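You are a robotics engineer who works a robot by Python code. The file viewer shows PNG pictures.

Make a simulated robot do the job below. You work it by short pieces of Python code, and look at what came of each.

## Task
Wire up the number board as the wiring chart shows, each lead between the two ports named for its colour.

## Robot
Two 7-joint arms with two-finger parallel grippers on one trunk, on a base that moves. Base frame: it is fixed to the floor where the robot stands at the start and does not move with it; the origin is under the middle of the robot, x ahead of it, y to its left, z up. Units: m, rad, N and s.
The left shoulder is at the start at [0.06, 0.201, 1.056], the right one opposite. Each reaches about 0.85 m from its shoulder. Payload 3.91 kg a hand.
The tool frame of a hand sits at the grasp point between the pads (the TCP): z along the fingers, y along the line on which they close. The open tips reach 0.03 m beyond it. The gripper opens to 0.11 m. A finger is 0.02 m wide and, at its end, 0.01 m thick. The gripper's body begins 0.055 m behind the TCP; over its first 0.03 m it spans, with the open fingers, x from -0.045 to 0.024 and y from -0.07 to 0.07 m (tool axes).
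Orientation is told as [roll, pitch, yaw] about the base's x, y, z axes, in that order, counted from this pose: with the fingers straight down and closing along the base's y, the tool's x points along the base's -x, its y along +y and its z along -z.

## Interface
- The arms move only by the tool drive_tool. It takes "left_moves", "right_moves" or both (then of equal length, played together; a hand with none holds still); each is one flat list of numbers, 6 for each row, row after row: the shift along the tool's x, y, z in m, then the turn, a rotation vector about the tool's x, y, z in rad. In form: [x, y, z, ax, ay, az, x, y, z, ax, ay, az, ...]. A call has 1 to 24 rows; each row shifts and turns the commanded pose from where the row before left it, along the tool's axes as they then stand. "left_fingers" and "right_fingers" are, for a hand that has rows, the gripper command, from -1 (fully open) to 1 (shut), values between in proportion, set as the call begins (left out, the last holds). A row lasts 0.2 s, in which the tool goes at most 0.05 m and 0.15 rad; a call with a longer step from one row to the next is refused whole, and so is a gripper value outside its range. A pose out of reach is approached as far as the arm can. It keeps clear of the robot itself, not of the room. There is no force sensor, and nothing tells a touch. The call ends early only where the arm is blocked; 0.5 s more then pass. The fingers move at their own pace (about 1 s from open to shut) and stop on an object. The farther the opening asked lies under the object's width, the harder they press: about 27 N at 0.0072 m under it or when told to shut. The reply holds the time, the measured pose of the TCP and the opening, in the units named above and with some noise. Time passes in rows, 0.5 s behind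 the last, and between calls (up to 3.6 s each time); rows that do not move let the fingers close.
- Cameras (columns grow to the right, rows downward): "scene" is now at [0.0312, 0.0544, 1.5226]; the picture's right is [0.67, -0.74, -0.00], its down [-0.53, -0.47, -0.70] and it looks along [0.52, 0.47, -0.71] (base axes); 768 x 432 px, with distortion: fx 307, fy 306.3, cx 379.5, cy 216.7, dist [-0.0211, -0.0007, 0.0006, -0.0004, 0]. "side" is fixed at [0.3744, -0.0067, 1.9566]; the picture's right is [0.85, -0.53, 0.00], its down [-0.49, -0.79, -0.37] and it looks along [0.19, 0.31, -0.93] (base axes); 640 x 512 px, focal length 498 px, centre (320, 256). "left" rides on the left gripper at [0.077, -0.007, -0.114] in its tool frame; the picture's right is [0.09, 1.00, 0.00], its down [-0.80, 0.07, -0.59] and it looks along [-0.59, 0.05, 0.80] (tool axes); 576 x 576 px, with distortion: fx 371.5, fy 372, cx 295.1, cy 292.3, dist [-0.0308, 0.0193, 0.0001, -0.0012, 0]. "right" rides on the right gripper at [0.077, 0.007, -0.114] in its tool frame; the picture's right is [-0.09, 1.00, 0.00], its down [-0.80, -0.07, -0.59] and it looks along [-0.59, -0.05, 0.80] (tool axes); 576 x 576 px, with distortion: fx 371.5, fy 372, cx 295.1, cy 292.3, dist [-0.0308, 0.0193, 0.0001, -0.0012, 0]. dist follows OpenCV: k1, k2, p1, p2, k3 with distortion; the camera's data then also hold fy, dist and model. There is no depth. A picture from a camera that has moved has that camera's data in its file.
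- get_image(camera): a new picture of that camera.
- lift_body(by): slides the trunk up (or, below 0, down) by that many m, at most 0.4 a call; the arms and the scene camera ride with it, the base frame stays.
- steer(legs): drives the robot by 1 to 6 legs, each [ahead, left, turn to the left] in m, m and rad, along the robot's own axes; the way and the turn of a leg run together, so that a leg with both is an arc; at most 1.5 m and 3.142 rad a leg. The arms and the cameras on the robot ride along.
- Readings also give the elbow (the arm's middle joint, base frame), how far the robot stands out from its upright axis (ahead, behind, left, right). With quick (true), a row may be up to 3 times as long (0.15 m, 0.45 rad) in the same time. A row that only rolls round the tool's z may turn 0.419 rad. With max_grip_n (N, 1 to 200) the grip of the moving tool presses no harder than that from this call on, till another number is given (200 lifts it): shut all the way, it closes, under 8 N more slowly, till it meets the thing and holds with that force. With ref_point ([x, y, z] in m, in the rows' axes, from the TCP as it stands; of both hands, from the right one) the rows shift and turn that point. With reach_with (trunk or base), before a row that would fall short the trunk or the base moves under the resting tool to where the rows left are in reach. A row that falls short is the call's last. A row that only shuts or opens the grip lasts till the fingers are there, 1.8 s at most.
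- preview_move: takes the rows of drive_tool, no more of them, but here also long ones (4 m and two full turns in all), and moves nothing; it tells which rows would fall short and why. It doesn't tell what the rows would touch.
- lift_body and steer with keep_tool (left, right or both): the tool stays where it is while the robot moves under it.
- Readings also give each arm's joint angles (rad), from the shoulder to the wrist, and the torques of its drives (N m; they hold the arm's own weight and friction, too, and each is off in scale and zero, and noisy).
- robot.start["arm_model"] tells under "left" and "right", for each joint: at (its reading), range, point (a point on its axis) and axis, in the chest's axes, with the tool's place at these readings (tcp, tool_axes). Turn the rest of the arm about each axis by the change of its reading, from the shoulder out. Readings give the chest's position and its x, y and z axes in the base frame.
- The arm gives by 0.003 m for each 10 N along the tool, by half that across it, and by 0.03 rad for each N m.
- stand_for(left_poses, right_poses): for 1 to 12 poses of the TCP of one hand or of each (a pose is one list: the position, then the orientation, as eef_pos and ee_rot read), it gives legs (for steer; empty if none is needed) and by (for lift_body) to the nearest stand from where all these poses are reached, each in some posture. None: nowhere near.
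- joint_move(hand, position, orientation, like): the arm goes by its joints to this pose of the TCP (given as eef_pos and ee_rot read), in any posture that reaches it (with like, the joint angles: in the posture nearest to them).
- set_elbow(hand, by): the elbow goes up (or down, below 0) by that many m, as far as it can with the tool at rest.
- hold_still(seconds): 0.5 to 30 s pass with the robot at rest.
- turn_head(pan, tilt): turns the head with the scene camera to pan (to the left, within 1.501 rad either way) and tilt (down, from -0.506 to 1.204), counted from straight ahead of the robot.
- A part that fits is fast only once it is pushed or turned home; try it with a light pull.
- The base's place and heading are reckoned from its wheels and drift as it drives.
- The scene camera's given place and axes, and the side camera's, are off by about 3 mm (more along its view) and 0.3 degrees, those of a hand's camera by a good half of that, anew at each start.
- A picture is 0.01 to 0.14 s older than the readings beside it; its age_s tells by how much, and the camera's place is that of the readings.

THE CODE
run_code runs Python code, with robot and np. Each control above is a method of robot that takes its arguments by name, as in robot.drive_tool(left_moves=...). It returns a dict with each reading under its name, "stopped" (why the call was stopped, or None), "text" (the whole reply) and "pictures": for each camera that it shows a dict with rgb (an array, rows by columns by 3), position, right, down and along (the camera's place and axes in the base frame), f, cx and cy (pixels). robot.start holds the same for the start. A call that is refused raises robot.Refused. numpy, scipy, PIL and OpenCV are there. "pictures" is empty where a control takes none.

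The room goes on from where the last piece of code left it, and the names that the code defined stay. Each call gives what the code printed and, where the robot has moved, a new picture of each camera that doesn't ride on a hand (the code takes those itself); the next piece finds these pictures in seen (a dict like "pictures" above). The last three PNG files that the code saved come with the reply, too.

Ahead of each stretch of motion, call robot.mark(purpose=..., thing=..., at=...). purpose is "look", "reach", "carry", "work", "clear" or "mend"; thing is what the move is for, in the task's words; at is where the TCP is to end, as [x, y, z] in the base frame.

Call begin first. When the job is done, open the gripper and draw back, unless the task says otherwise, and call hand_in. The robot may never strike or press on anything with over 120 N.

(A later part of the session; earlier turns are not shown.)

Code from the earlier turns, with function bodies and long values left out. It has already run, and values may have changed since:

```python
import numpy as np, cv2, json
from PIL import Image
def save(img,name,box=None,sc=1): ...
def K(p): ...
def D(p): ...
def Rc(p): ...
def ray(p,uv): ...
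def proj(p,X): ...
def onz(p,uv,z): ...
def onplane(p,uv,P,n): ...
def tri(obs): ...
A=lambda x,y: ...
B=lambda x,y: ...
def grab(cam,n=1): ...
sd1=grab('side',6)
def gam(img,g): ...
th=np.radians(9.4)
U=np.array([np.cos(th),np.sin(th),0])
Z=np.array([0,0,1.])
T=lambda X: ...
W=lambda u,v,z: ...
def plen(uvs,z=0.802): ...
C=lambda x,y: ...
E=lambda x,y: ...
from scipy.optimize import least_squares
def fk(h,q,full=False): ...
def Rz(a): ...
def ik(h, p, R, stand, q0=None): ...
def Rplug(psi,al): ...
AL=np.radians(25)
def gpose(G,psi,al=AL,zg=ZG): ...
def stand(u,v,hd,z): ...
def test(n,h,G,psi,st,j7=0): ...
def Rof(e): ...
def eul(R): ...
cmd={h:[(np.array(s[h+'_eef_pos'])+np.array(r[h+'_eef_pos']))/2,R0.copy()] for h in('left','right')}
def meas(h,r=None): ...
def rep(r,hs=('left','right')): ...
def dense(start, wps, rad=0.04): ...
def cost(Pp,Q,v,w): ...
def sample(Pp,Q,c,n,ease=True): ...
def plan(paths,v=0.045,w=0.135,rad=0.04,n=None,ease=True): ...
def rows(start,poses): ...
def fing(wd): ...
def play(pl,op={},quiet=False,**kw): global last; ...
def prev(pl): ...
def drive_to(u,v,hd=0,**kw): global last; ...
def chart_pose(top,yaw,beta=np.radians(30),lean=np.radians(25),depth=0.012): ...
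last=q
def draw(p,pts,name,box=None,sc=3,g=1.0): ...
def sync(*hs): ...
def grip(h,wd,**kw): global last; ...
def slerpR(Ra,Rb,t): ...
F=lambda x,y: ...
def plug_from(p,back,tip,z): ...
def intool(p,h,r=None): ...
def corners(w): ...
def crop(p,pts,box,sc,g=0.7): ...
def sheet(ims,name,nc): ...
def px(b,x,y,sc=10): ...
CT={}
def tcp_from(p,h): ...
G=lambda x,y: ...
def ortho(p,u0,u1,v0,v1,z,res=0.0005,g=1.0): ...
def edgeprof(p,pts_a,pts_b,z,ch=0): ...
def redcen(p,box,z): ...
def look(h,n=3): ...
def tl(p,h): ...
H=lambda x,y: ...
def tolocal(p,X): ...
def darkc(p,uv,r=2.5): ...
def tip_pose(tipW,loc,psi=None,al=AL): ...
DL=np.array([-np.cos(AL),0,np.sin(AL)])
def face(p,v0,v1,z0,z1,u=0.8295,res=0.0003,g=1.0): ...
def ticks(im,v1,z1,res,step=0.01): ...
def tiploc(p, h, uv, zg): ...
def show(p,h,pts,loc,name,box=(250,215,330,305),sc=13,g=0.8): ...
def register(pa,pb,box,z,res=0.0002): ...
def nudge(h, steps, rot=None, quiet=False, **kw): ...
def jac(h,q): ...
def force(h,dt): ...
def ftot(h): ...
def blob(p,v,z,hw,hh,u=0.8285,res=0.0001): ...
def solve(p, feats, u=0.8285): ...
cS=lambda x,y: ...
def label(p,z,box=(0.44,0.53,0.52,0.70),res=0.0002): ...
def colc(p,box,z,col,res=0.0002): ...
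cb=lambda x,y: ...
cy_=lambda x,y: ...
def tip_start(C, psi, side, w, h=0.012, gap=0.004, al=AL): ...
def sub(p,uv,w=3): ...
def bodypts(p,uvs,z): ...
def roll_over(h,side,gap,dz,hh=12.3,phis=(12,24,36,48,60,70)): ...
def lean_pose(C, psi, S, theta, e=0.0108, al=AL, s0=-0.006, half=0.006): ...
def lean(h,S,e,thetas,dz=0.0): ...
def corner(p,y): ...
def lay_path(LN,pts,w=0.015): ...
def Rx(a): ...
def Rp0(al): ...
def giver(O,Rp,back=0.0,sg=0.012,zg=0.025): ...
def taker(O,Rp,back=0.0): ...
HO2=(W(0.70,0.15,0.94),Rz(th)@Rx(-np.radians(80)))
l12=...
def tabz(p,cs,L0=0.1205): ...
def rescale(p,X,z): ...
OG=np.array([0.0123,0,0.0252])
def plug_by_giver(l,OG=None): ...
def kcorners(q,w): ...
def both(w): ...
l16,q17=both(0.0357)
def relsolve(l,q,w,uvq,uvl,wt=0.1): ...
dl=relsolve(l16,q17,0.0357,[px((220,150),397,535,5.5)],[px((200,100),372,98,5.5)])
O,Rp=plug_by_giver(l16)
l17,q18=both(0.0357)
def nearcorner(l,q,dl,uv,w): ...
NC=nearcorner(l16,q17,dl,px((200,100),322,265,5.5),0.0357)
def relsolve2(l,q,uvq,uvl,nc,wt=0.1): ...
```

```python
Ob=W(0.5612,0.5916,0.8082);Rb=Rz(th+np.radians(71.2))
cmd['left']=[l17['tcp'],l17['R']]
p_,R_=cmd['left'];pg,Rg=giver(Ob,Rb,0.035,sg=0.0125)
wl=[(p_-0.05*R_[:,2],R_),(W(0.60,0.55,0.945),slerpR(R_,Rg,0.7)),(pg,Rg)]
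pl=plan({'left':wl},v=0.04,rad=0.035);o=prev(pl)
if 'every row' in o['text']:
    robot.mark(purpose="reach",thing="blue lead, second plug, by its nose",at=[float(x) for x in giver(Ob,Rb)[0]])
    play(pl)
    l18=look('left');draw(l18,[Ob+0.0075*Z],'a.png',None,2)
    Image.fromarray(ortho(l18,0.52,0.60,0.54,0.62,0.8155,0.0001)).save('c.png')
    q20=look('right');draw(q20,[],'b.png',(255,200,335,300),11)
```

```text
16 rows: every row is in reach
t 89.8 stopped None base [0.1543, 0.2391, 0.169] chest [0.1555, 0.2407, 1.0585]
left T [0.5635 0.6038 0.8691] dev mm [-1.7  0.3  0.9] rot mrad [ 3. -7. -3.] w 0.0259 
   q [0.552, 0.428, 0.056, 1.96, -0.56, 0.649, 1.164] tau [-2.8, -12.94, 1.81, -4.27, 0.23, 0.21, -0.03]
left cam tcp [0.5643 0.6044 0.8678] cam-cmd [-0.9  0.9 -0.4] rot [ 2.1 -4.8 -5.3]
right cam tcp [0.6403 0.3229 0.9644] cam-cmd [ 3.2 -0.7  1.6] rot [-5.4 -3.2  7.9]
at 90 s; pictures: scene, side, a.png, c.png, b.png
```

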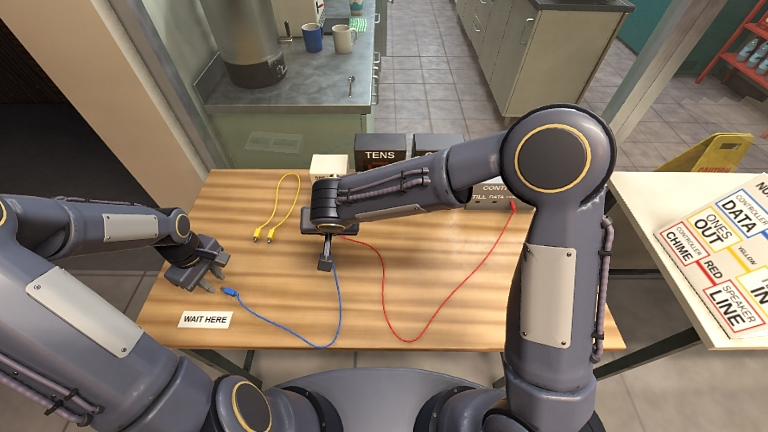

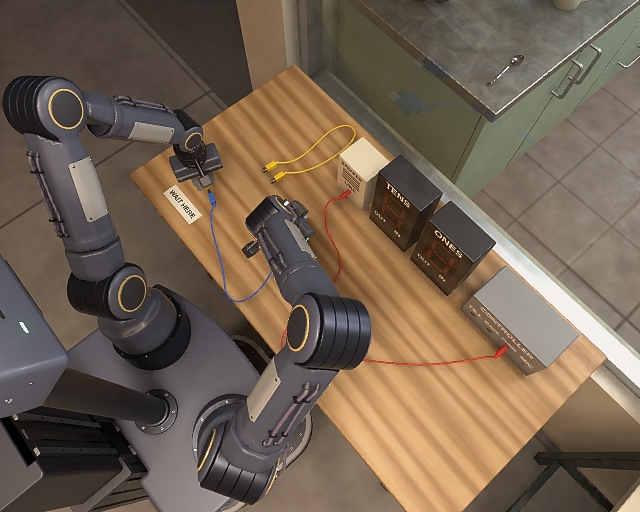

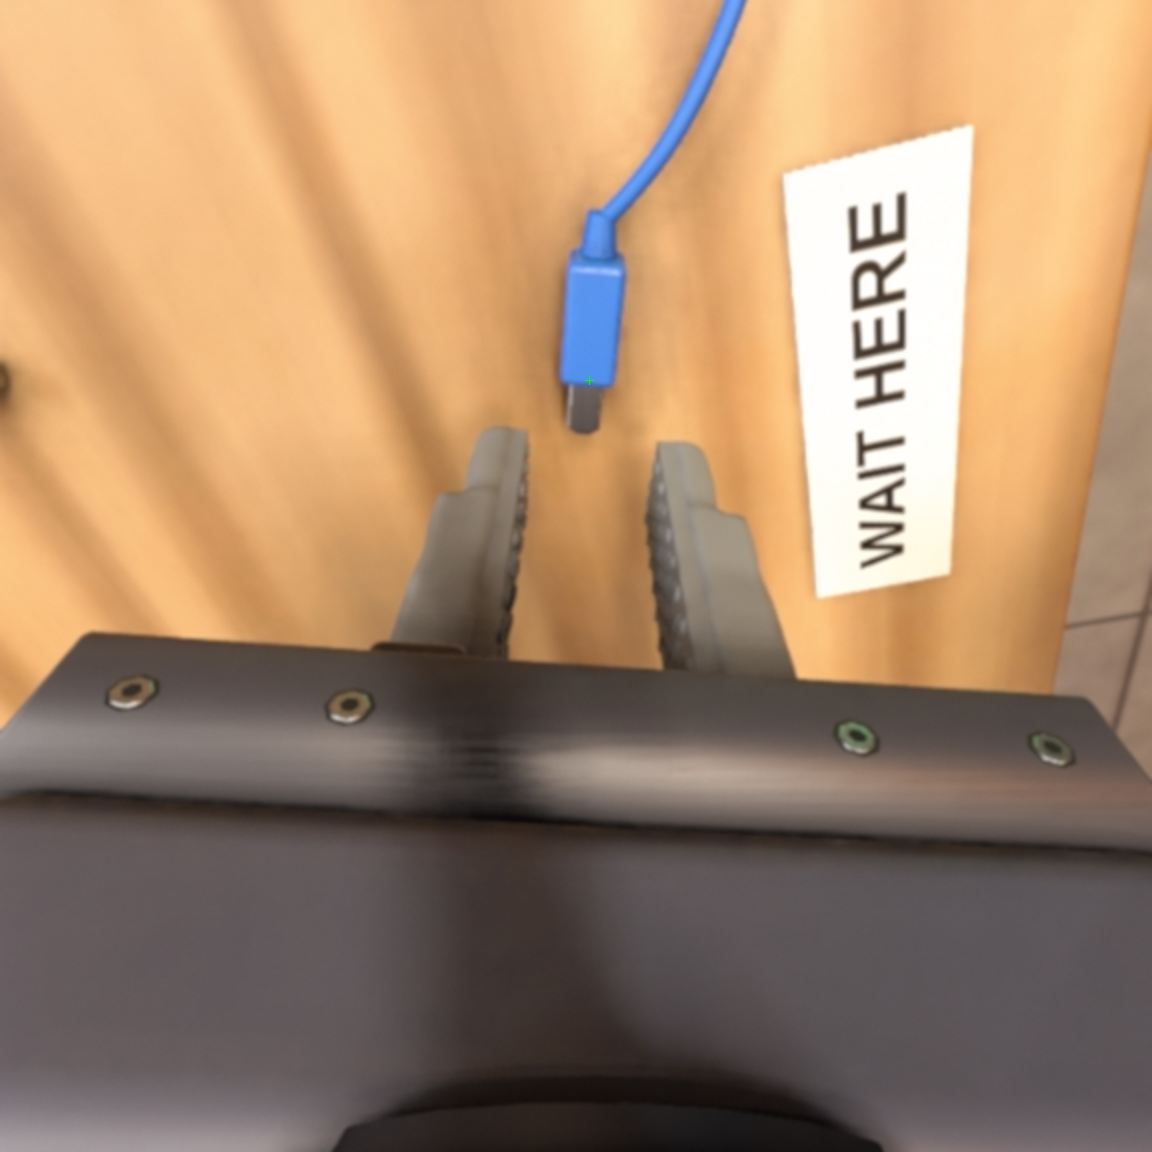

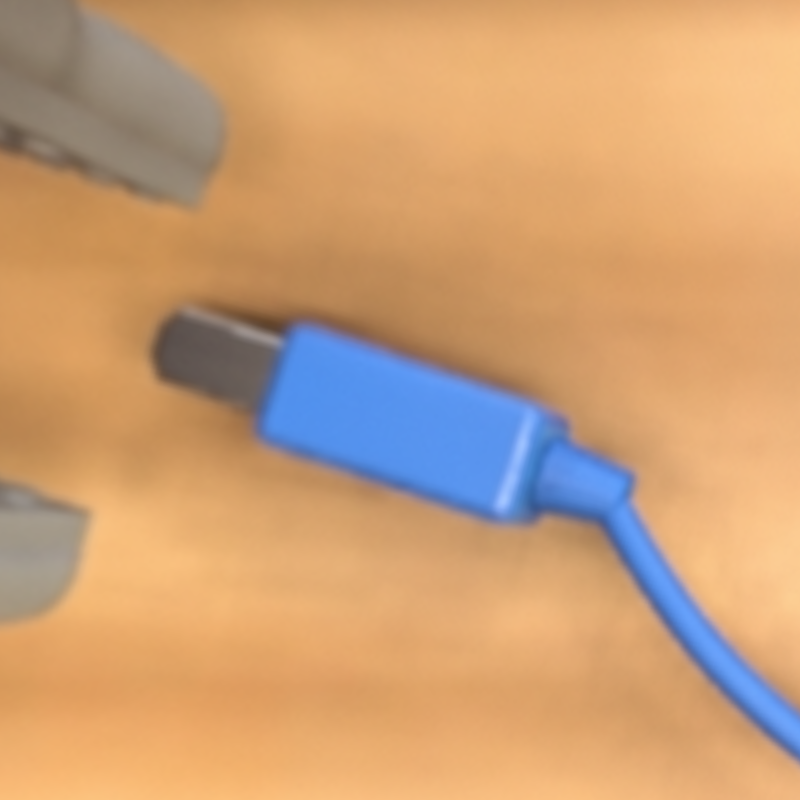

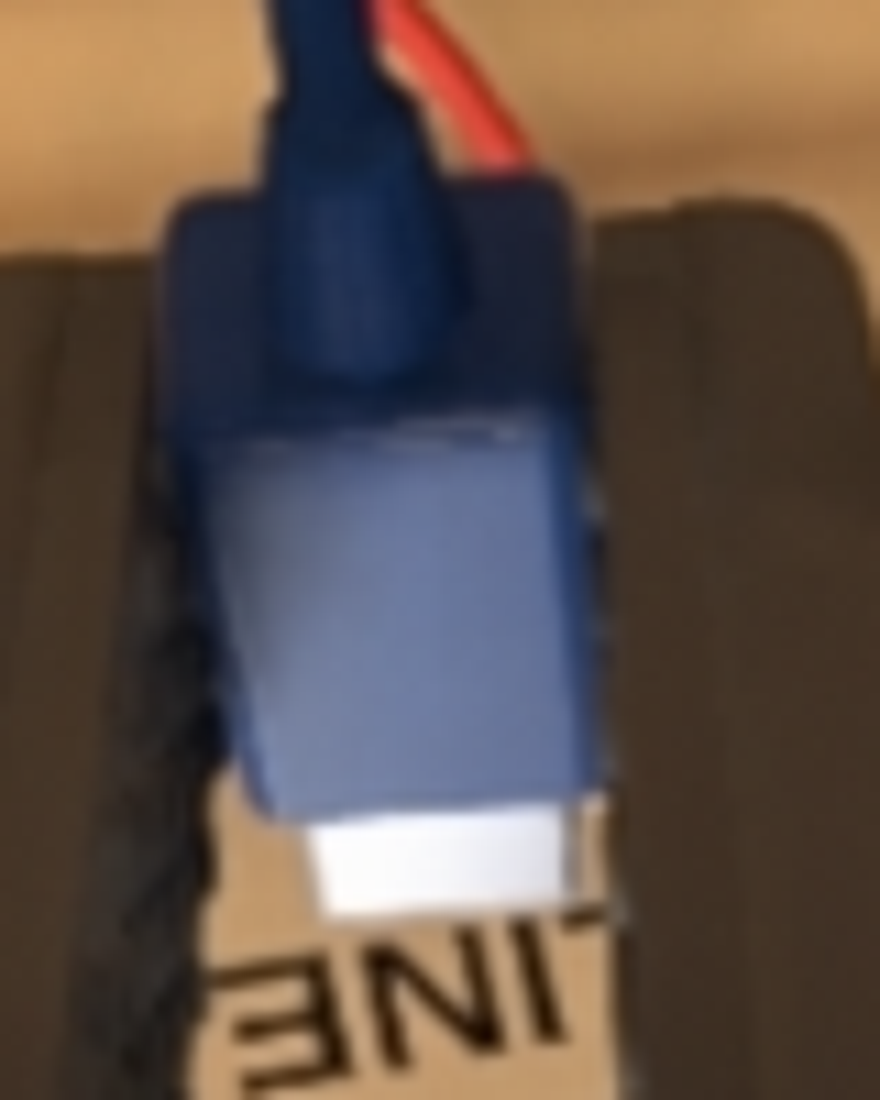

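```python
tz=tabz(l18,[(783,174),(818,598)])
Ob=rescale(l18,W(0.5622,0.5926,0.8155),tz+0.0155)-0.0075*Z;Rb=Rz(th+np.radians(71.4));print(T(Ob))
cmd['left']=[l18['tcp'],l18['R']]
pg,Rg=giver(Ob,Rb,sg=0.0125)
play(plan({'left':[(pg+0.016*Z,Rg),(pg,Rg)]},v=0.016,rad=0.008))
l19=look('left')
def gmark(l,name='a.png'):
    draw(tl(l,'left'),[OG+[0,0,-0.0075],OG+[0.0257,0,-0.0075]],name,(220,130,380,290),7)
gmark(l19)
```

```text
[array([0.5101, 0.5623, 0.8   ]), array([0.5109, 0.6825, 0.8   ])] 0.1201933258834129 table z 0.7995330742125409
[0.5623 0.5928 0.8075]
t 91.0 stopped None base [0.1543, 0.2391, 0.169] chest [0.1555, 0.2407, 1.0585]
left T [0.5646 0.604  0.8325] dev mm [-1.6 -0.6 -0. ] rot mrad [ 2. -5.  1.] w 0.0259 
   q [0.541, 0.529, 0.01, 1.95, -0.6, 0.557, 1.208] tau [-3.57, -13.46, 1.37, -3.45, 0.08, 0.06, 0.07]
left cam tcp [0.567  0.6053 0.831 ] cam-cmd [ 0.8  0.6 -1.5] rot [ 0.4 -1.4  0.6]
at 91 s; pictures: scene, side, a.png
```

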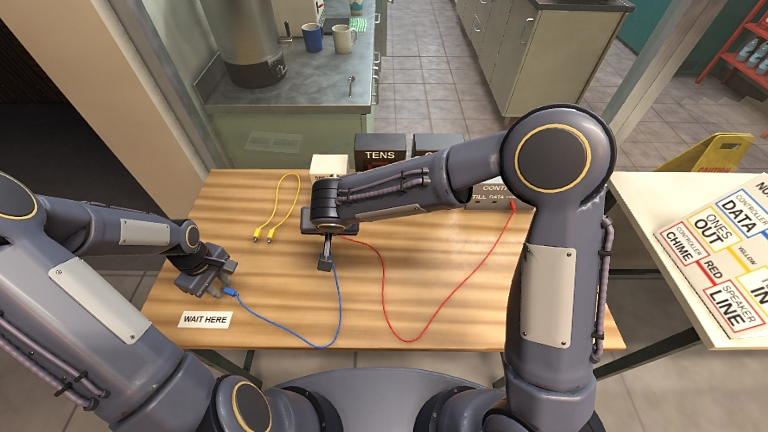

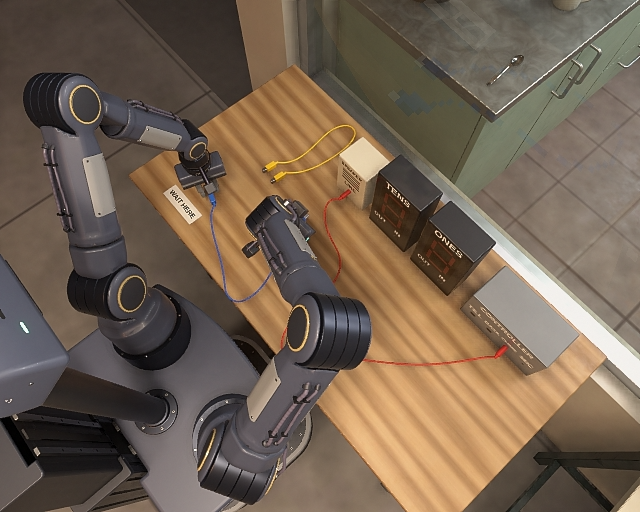

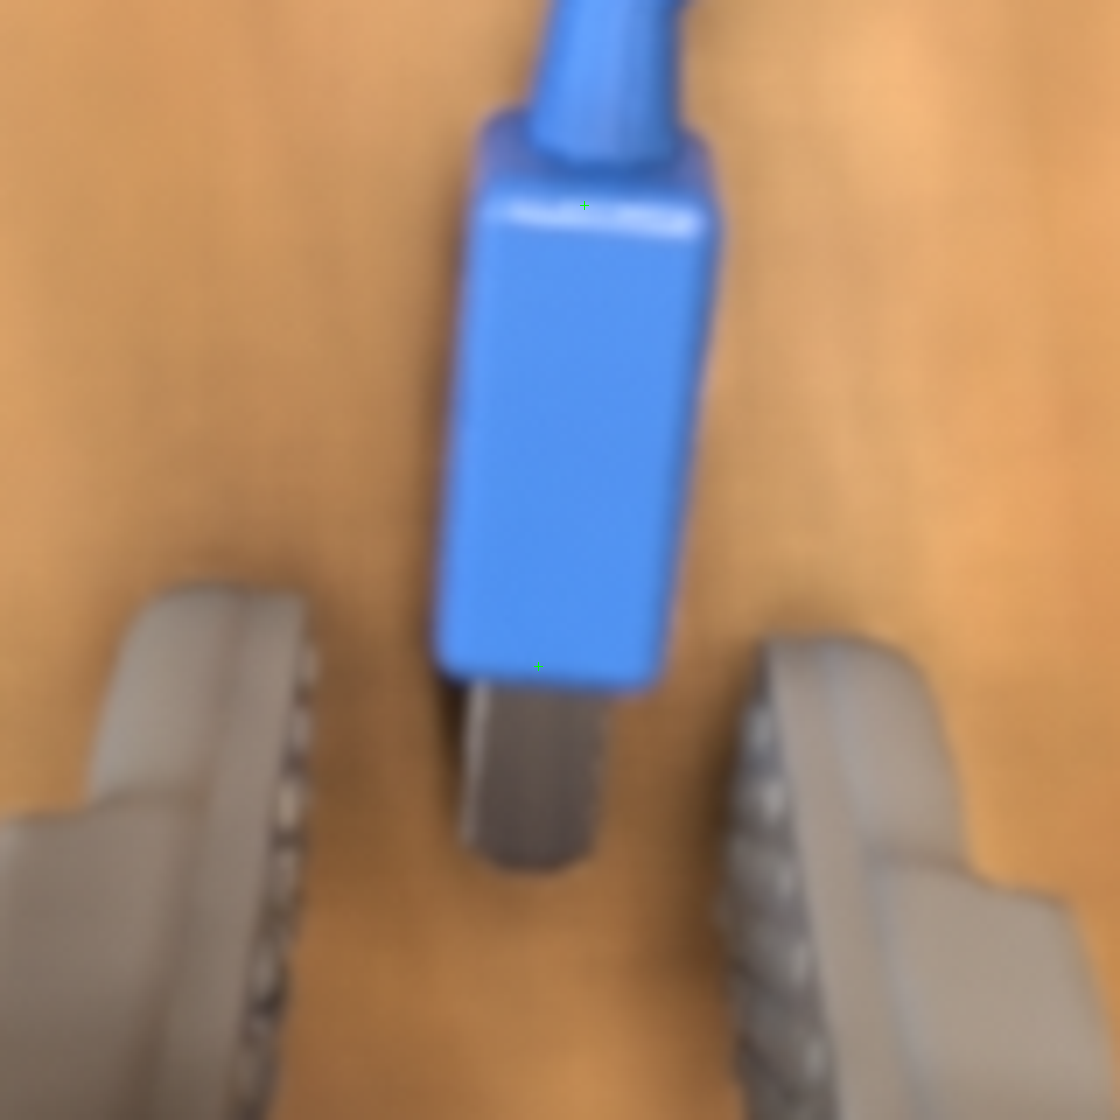

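```python
nudge('left',[(-0.3,0.7,0),(0,0,0),(0,0,0),(0,0,0)],op={'left':0.0})
l20=look('left');gmark(l20,'c.png')
NU=np.array([np.sin(AL),0,np.cos(AL)])   # the plug's "down" in the tool frame
def kplug(uv_body,uv_nose,zg):
    a=onplane(CT['right'],uv_body,np.array([0,0,zg])-0.0056*NU,NU)+0.0056*NU
    b=onplane(CT['right'],uv_nose,np.array([0,0,zg])-0.004*NU,NU)+0.004*NU
    print('body front',a,(a-[0,0,zg])@DL,'nose top end',b,(b-[0,0,zg])@DL)
    return np.array([0,b[1],zg])+((a-[0,0,zg])@DL+0.0004+0.013)*DL
locK=kplug(px((255,200),427,812,11),px((255,200),445,915,11),0.0258);print(locK)
DATA=W(0.829,-0.127,0.838)
if 0.006<last['left_grip_width']<0.0095:
    cmd['left']=[l20['tcp'],l20['R']];cmd['right']=[q20['tcp'],q20['R']]
    p_,R_=cmd['left'];pgv,Rgv=giver(*HO2,sg=0.0123)
    wl=[(p_+0.06*Z,slerpR(R_,Rgv,0.08)),(W(0.65,0.42,1.0),slerpR(R_,Rgv,0.65)),(pgv,Rgv)]
    wr=[(W(0.68,0.10,1.0),Rplug(th,AL)),(W(0.735,-0.11,0.91),Rplug(th,AL)),tip_pose(DATA-0.028*U+0.002*Z,locK)]
    pl=plan({'left':wl,'right':wr},v=0.036,rad=0.04);o=prev(pl)
    print([round(float(np.linalg.norm(a[0]-b[0])),2) for a,b in zip(pl['left'],pl['right'])])
    if 'every row' in o['text']:
        robot.mark(purpose="carry",thing="blue lead's plug to CONTROLLER DATA",at=[float(x) for x in tip_pose(DATA+0.013*U,locK)[0]])
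        play(pl);q21=look('right');draw(q21,[DATA],'a.png',None,2)
        sheet([ticks(face(q21,-0.27,0.01,0.795,0.875,u=0.8285,res=0.0002,g=0.7),0.01,0.875,0.0002)],'b.png',1)
```

```text
t 92.4 stopped None base [0.1543, 0.2391, 0.169] chest [0.1555, 0.2407, 1.0585]
left T [0.5663 0.6049 0.8338] dev mm [ 0.4 -0.4  1.3] rot mrad [ 2. -5.  1.] w 0.0067 
   q [0.545, 0.527, 0.012, 1.948, -0.599, 0.56, 1.203] tau [-3.17, -13.09, 1.63, -3.67, 0.17, 0.14, 0.01]
dtau [ 0.4   0.37  0.26 -0.22  0.09  0.08 -0.06] F~ [ 0.  -0.1 -0.5]
left cam tcp [0.5662 0.6052 0.8327] cam-cmd [ 0.3 -0.2  0.2] rot [-0.8 -1.5  2. ]
body front [-0.0128 -0.0002  0.0318] 0.014154742595046356 nose top end [-0.0232 -0.0003  0.0366] 0.025579427388772835
[-0.025  -0.0003  0.0374]
18 rows: every row is in reach
[0.33, 0.34, 0.35, 0.35, 0.36, 0.36, 0.37, 0.37, 0.38, 0.37, 0.37, 0.36, 0.36, 0.35, 0.35, 0.34, 0.32, 0.32]
t 97.0 stopped None base [0.1543, 0.2391, 0.169] chest [0.1582, 0.2402, 1.0581]
left T [0.7149 0.1737 0.9426] dev mm [ 2.6 -0.9 -1.7] rot mrad [1. 3. 2.] w 0.0067 
   q [0.546, 1.297, 0.922, 1.534, 0.26, 0.668, -0.337] tau [-5.3, -15.89, 7.28, -1.15, 0.85, 0.54, 0.05]
right T [ 0.7558 -0.1276  0.8624] dev mm [-6.7 -0.9 -1. ] rot mrad [ 5.  7. -3.] w 0.0151 
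   q [0.524, 0.712, 0.295, 1.667, -0.984, 0.414, 0.429] tau [-5.45, -16.13, 3.29, -3.78, -0.17, -0.56, 0.08]
right cam tcp [ 0.7575 -0.1281  0.8608] cam-cmd [-5.  -1.4 -2.6] rot [ 5.7  8.  -3.1]
at 97 s; pictures: scene, side, c.png, a.png, b.png
```

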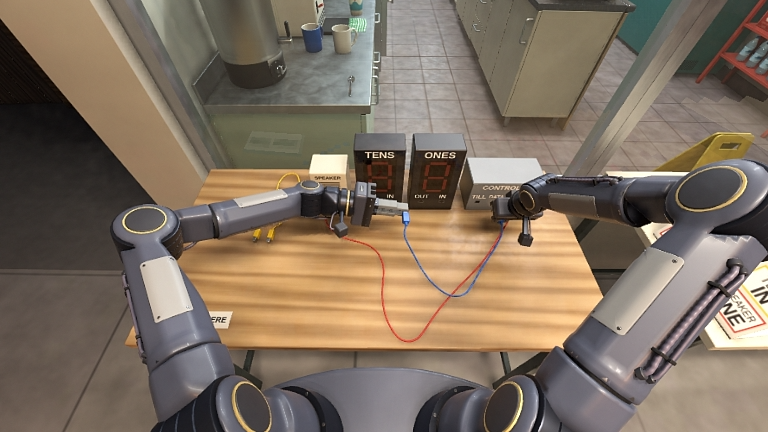

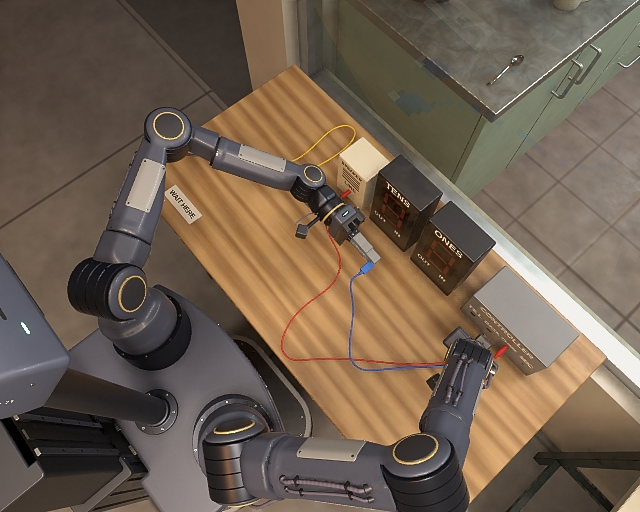

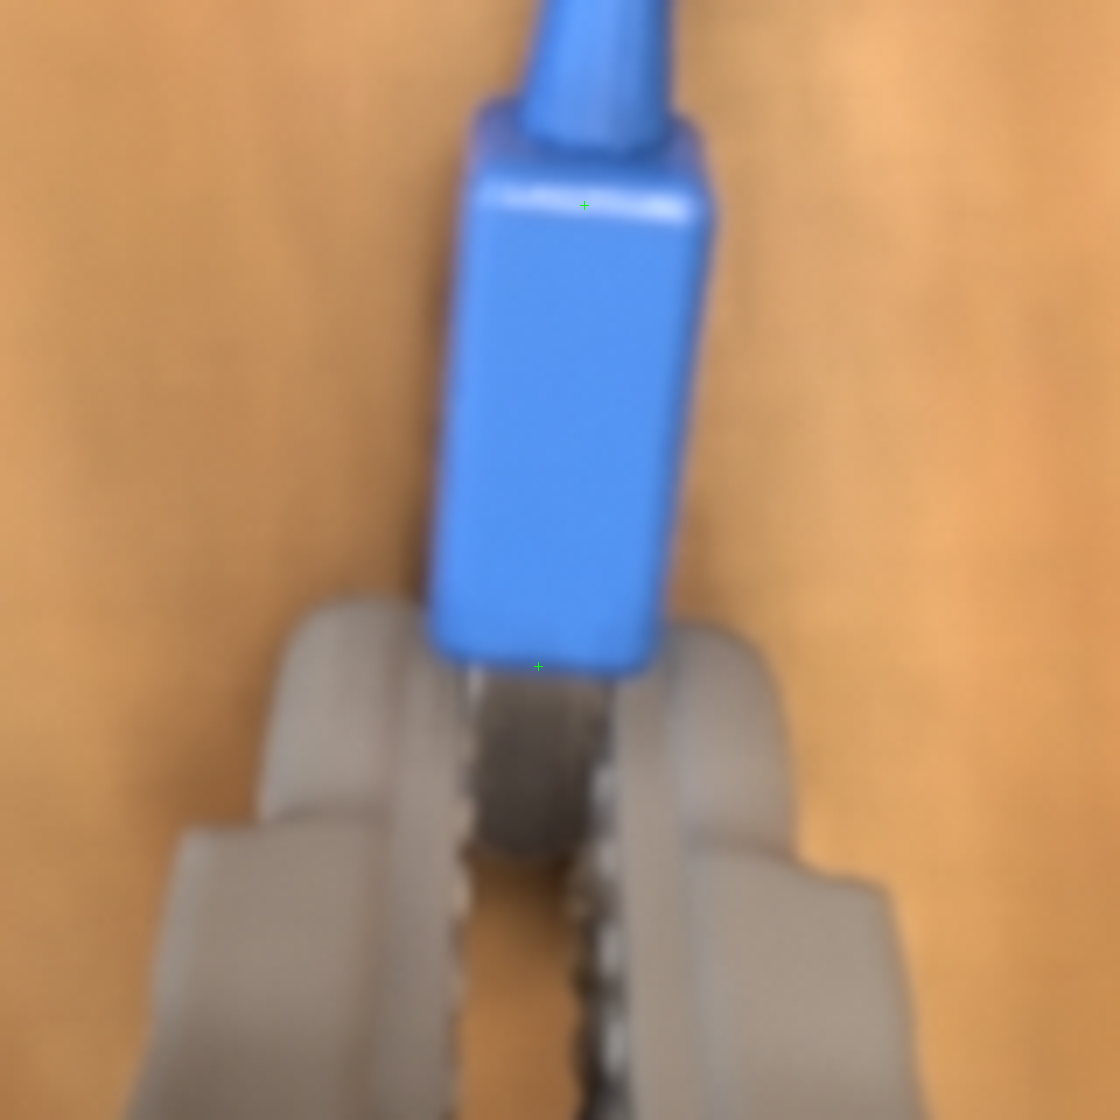

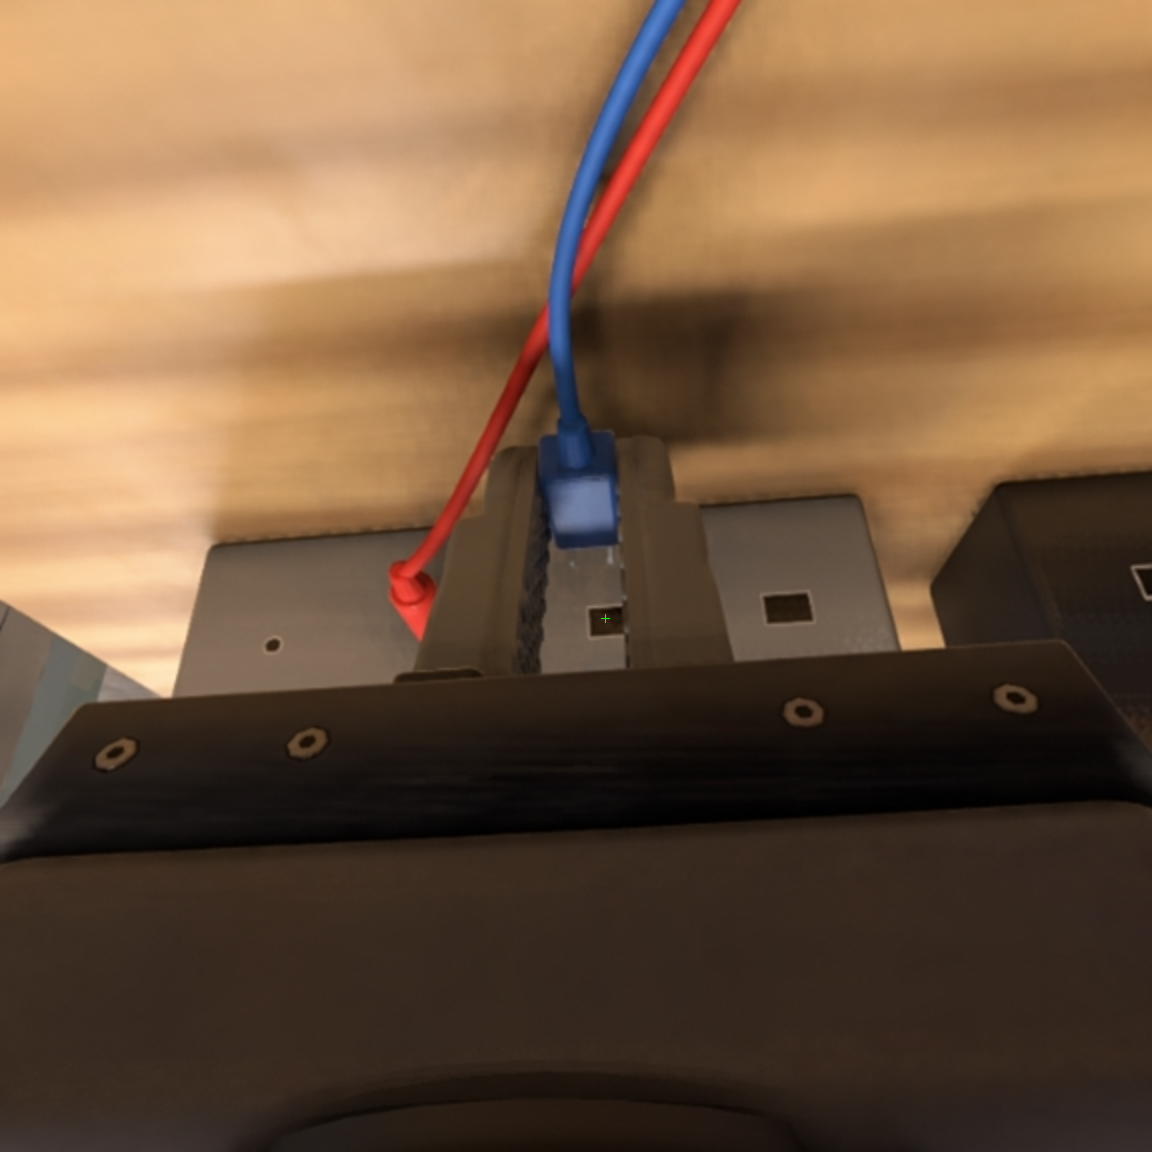

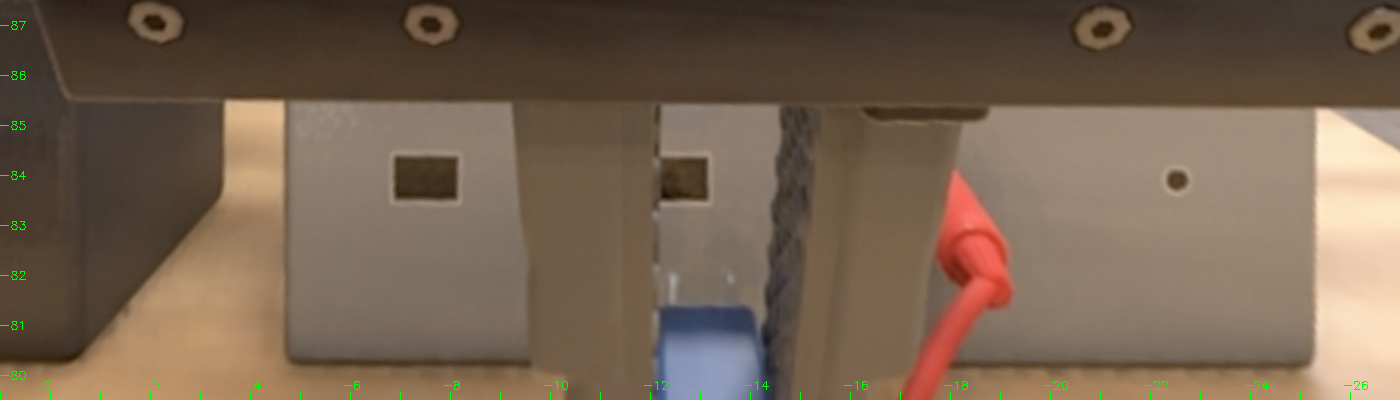

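```python
DF=[(0.05,-0.0752,0.8395,0.011),(-0.10,-0.2255,0.839,0.006)]
port=solve(q21,DF);PD=port(0);print(T(PD),'port-tip',T(PD-q21['tcp']-q21['R']@locK)*1000)
cmd['right']=[q21['tcp'],q21['R']]
play(plan({'right':[tip_pose(PD-0.005*U,locK)]},v=0.01))
q22=look('right')
def nose(loc,back=0.002): return [loc-back*DL+sy*0.0059*np.array([0,1,0])-0.004*NU for sy in(1,-1)]
def showk(q,loc,name='a.png'): draw(tl(q,'right'),nose(loc),name,(255,225,335,315),13,0.6)
showk(q22,locK)
port=solve(q22,DF);print('port-tip',T(port(0)-q22['tcp']-q22['R']@locK)*1000)
sheet([ticks(face(p,-0.27,0.01,0.795,0.875,u=0.8285,res=0.0002,g=0.7),0.01,0.875,0.0002) for p in(q21,q22)],'b.png',1)
```

```text
0.05 [ 0.8285 -0.0751  0.8394] [12.6  8.7]
   -0.1 [ 0.8285 -0.2254  0.839 ] [4.  3.8]
   scale 1.0018947863402334 slope 0.0027484235757995507
[ 0.8281 -0.1252  0.8395] port-tip [32.3601  3.264   2.3528]
t 98.3 stopped None base [0.1543, 0.2391, 0.169] chest [0.1582, 0.2401, 1.0581]
right T [ 0.7819 -0.1217  0.8626] dev mm [-2.8  3.1 -0.3] rot mrad [-4. -7. -4.] w 0.0151 
   q [0.487, 0.766, 0.298, 1.571, -0.974, 0.449, 0.419] tau [-5.43, -16.03, 3.4, -3.97, -0.22, -0.67, 0.1]
right cam tcp [ 0.7858 -0.1246  0.8621] cam-cmd [ 1.2  0.3 -0.7] rot [-3.5 -5.6 -2.1]
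   0.05 [ 0.8285 -0.0765  0.8402] [12.9  8.7]
   -0.1 [ 0.8285 -0.2264  0.8399] [4.  3.7]
   scale 0.999766582761415 slope 0.001695815825813452
port-tip [ 4.1156 -1.3897  1.0936]
at 98 s; pictures: scene, side, a.png, b.png
```

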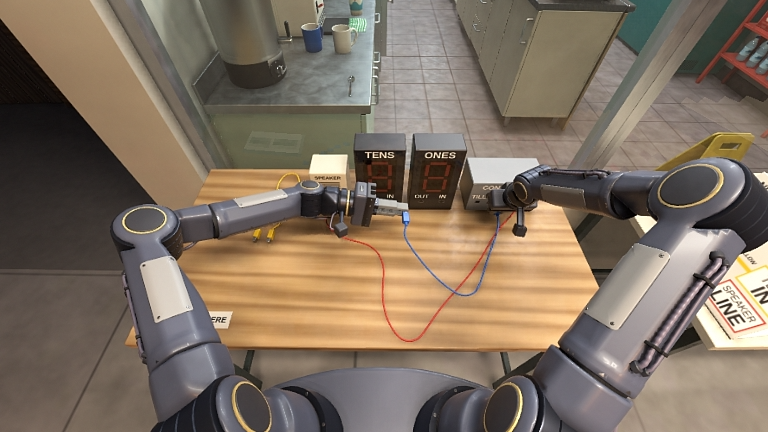

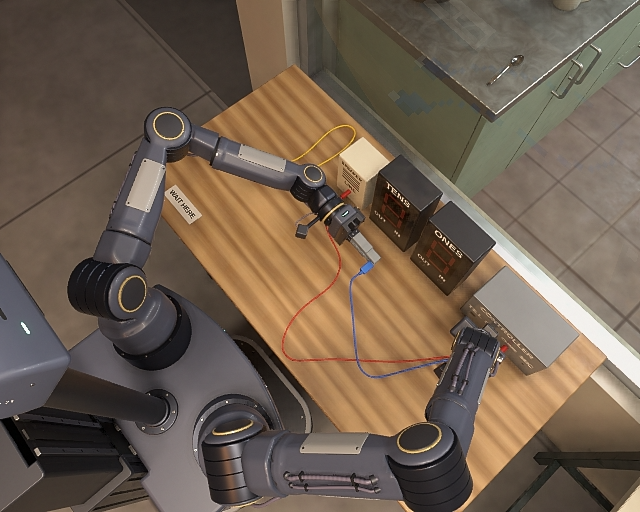

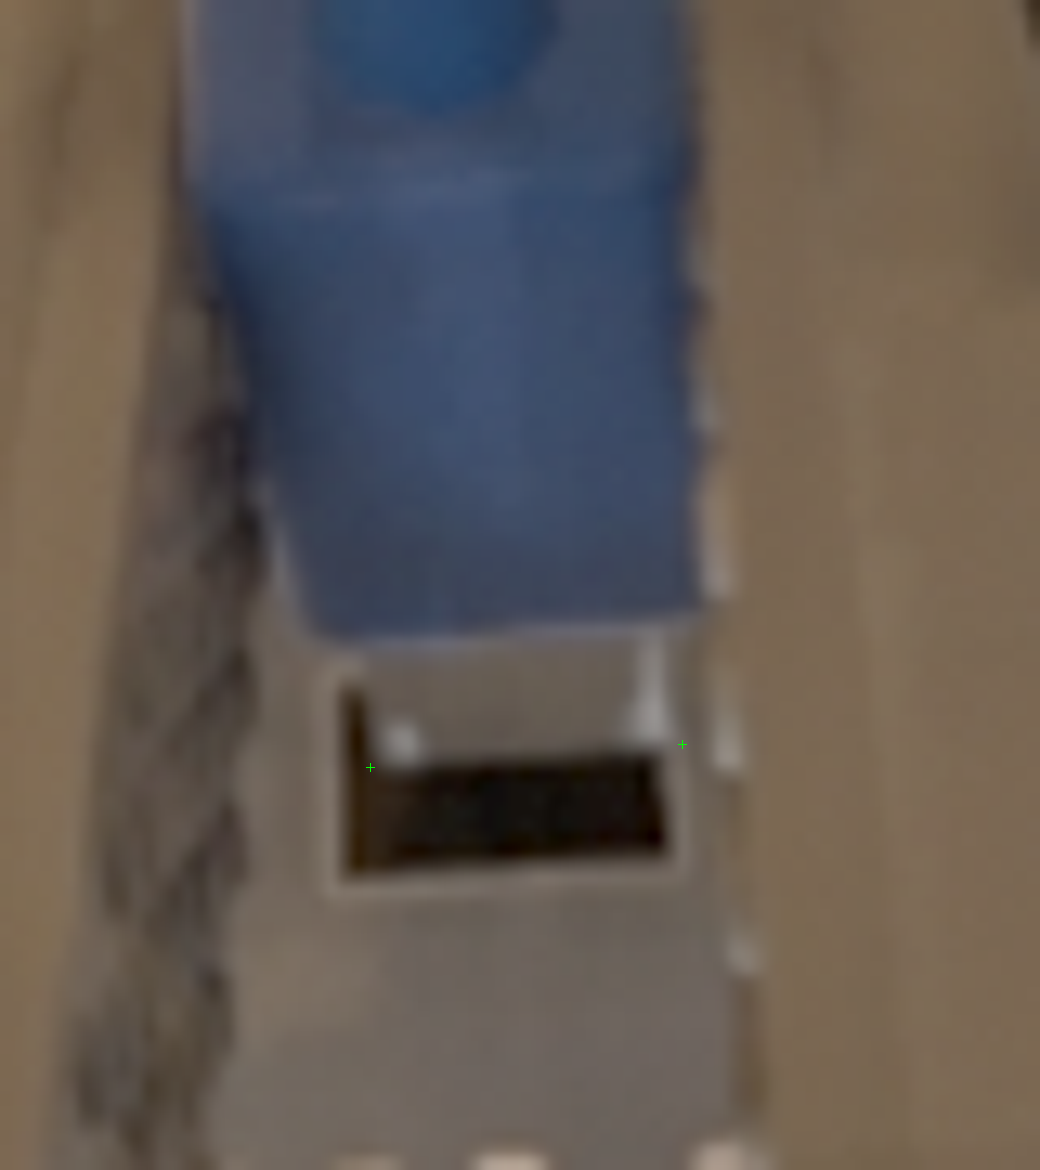

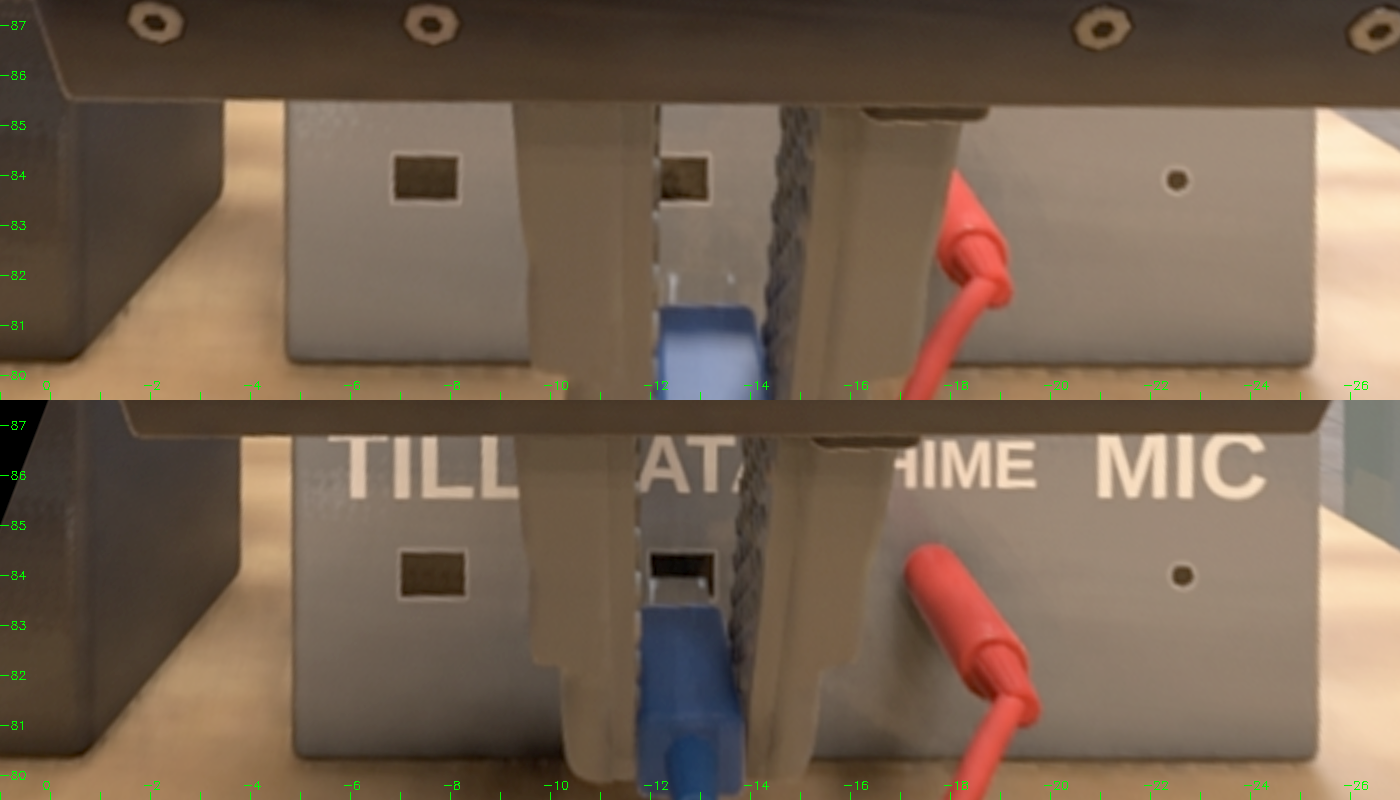

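```python
robot.mark(purpose="work",thing="blue lead's plug into CONTROLLER DATA",at=[float(x) for x in cmd['right'][0]+0.017*U])
tauF=np.array(last['right_joint torques'])
nudge('right',[(1.5,-1.3,1.0),(2,0,0),(2,0,0),(2,0,0)])
q23=look('right');showk(q23,locK)
port=solve(q23,DF);print('port-tip',T(port(0)-q23['tcp']-q23['R']@locK)*1000)
```

```text
t 99.3 stopped None base [0.1543, 0.2391, 0.169] chest [0.1581, 0.2401, 1.0582]
right T [ 0.7895 -0.1236  0.8622] dev mm [-2.7  2.5 -1.7] rot mrad [-5. -3. -3.] w 0.0151 
   q [0.489, 0.78, 0.311, 1.541, -0.96, 0.469, 0.4] tau [-6.15, -16.07, 4.29, -4.76, -0.1, -0.84, 0.02]
dtau [-0.72 -0.04  0.89 -0.79  0.12 -0.17 -0.08] F~ [0.8 0.7 0.7]
right cam tcp [ 0.7927 -0.126   0.8613] cam-cmd [ 0.5  0.1 -2.5] rot [-4.5 -5.4 -3.2]
   0.05 [ 0.8285 -0.0767  0.8387] [12.8  8.7]
   -0.1 [ 0.8285 -0.2263  0.8386] [4.  3.7]
   scale 0.9971147395453667 slope 0.0005226935290609493
port-tip [-2.3262 -0.0419  0.2722]
at 99 s; pictures: scene, side, a.png
```

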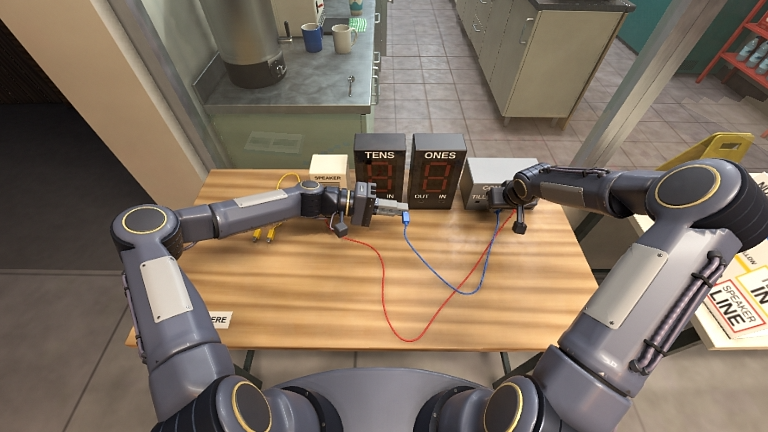

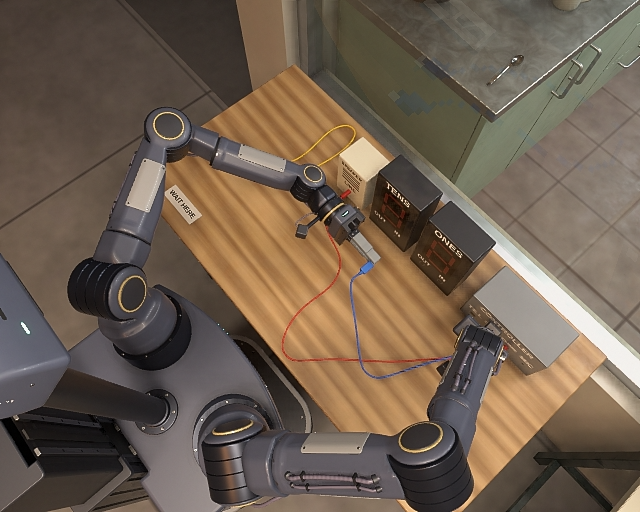

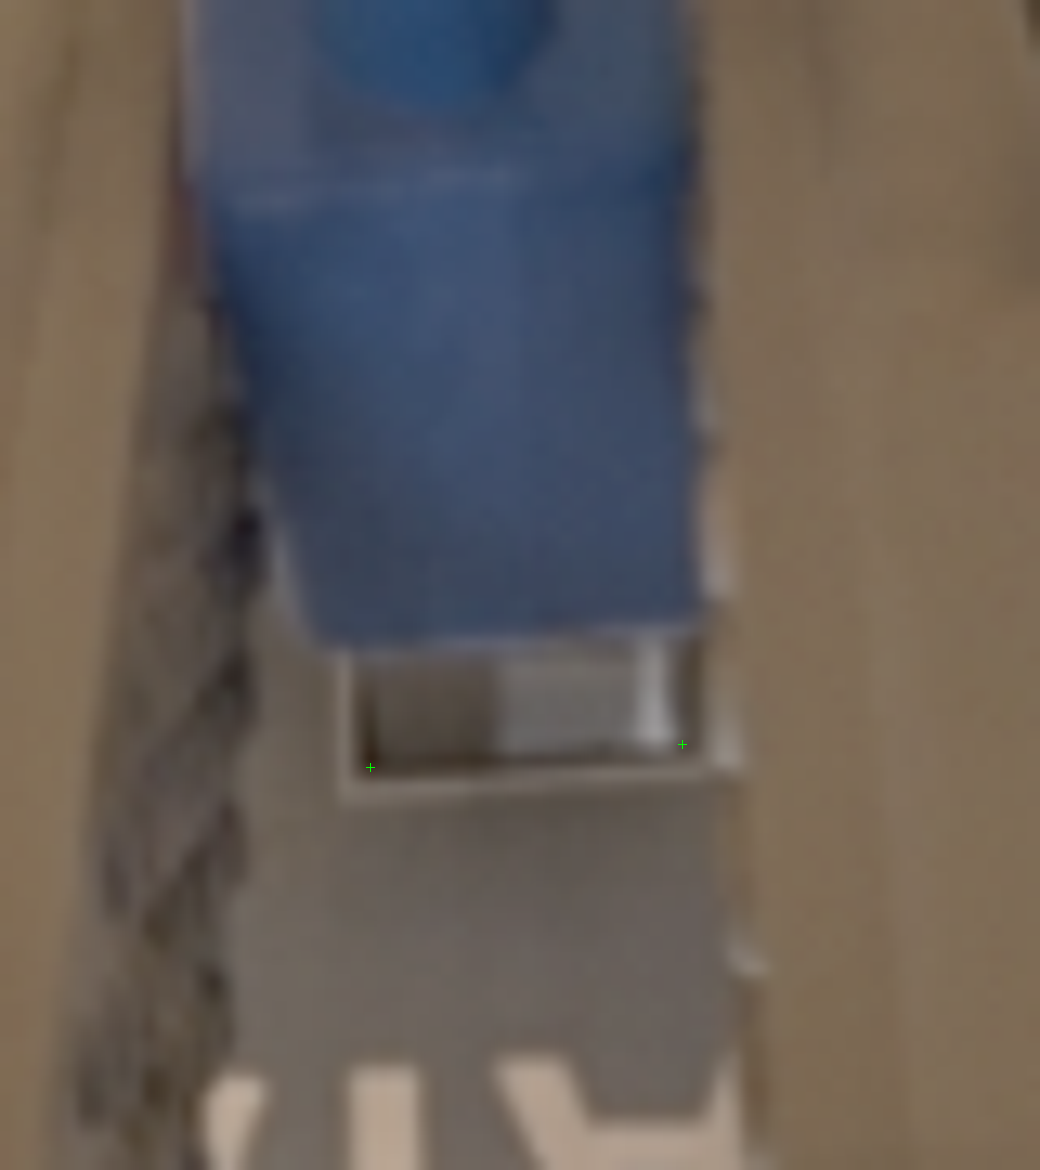

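```python
nudge('right',[(2.5,0,0.2),(2.5,0,0),(2.5,0,0),(2.5,0,0),(2,0,0),(2,0,0)]);print('F total',ftot('right'))
q24=look('right');showk(q24,locK)
port=solve(q24,DF);print('port-tip',T(port(0)-q24['tcp']-q24['R']@locK)*1000)
sheet([ticks(face(p,-0.27,0.01,0.795,0.875,u=0.8285,res=0.0002,g=0.7),0.01,0.875,0.0002) for p in(q23,q24)],'b.png',1)
```

```text
t 100.8 stopped None base [0.1542, 0.2391, 0.169] chest [0.1569, 0.2401, 1.057]
right T [ 0.8008 -0.1243  0.8645] dev mm [-5.4  1.9  0.4] rot mrad [-2.  4. -2.] w 0.0151 
   q [0.487, 0.808, 0.328, 1.484, -0.937, 0.511, 0.363] tau [-6.49, -16.9, 5.07, -7.91, -0.36, -2.45, 0.03]
dtau [-0.34 -0.83  0.78 -3.15 -0.26 -1.61  0.01] F~ [ 9.4 -1.4 -1.8]
F total [10.2 -0.6 -1.1]
right cam tcp [ 0.8035 -0.1263  0.8638] cam-cmd [-2.6 -0.1 -0.2] rot [-3.9  2.6 -4.1]
   0.05 [ 0.8285 -0.0766  0.8411] [12.9  8.9]
   -0.1 [ 0.8285 -0.2261  0.8406] [4.1 3.8]
   scale 0.9966274950087893 slope 0.0033474252511494023
port-tip [-12.9462   0.4174   0.2107]
at 101 s; pictures: scene, side, a.png, b.png
```

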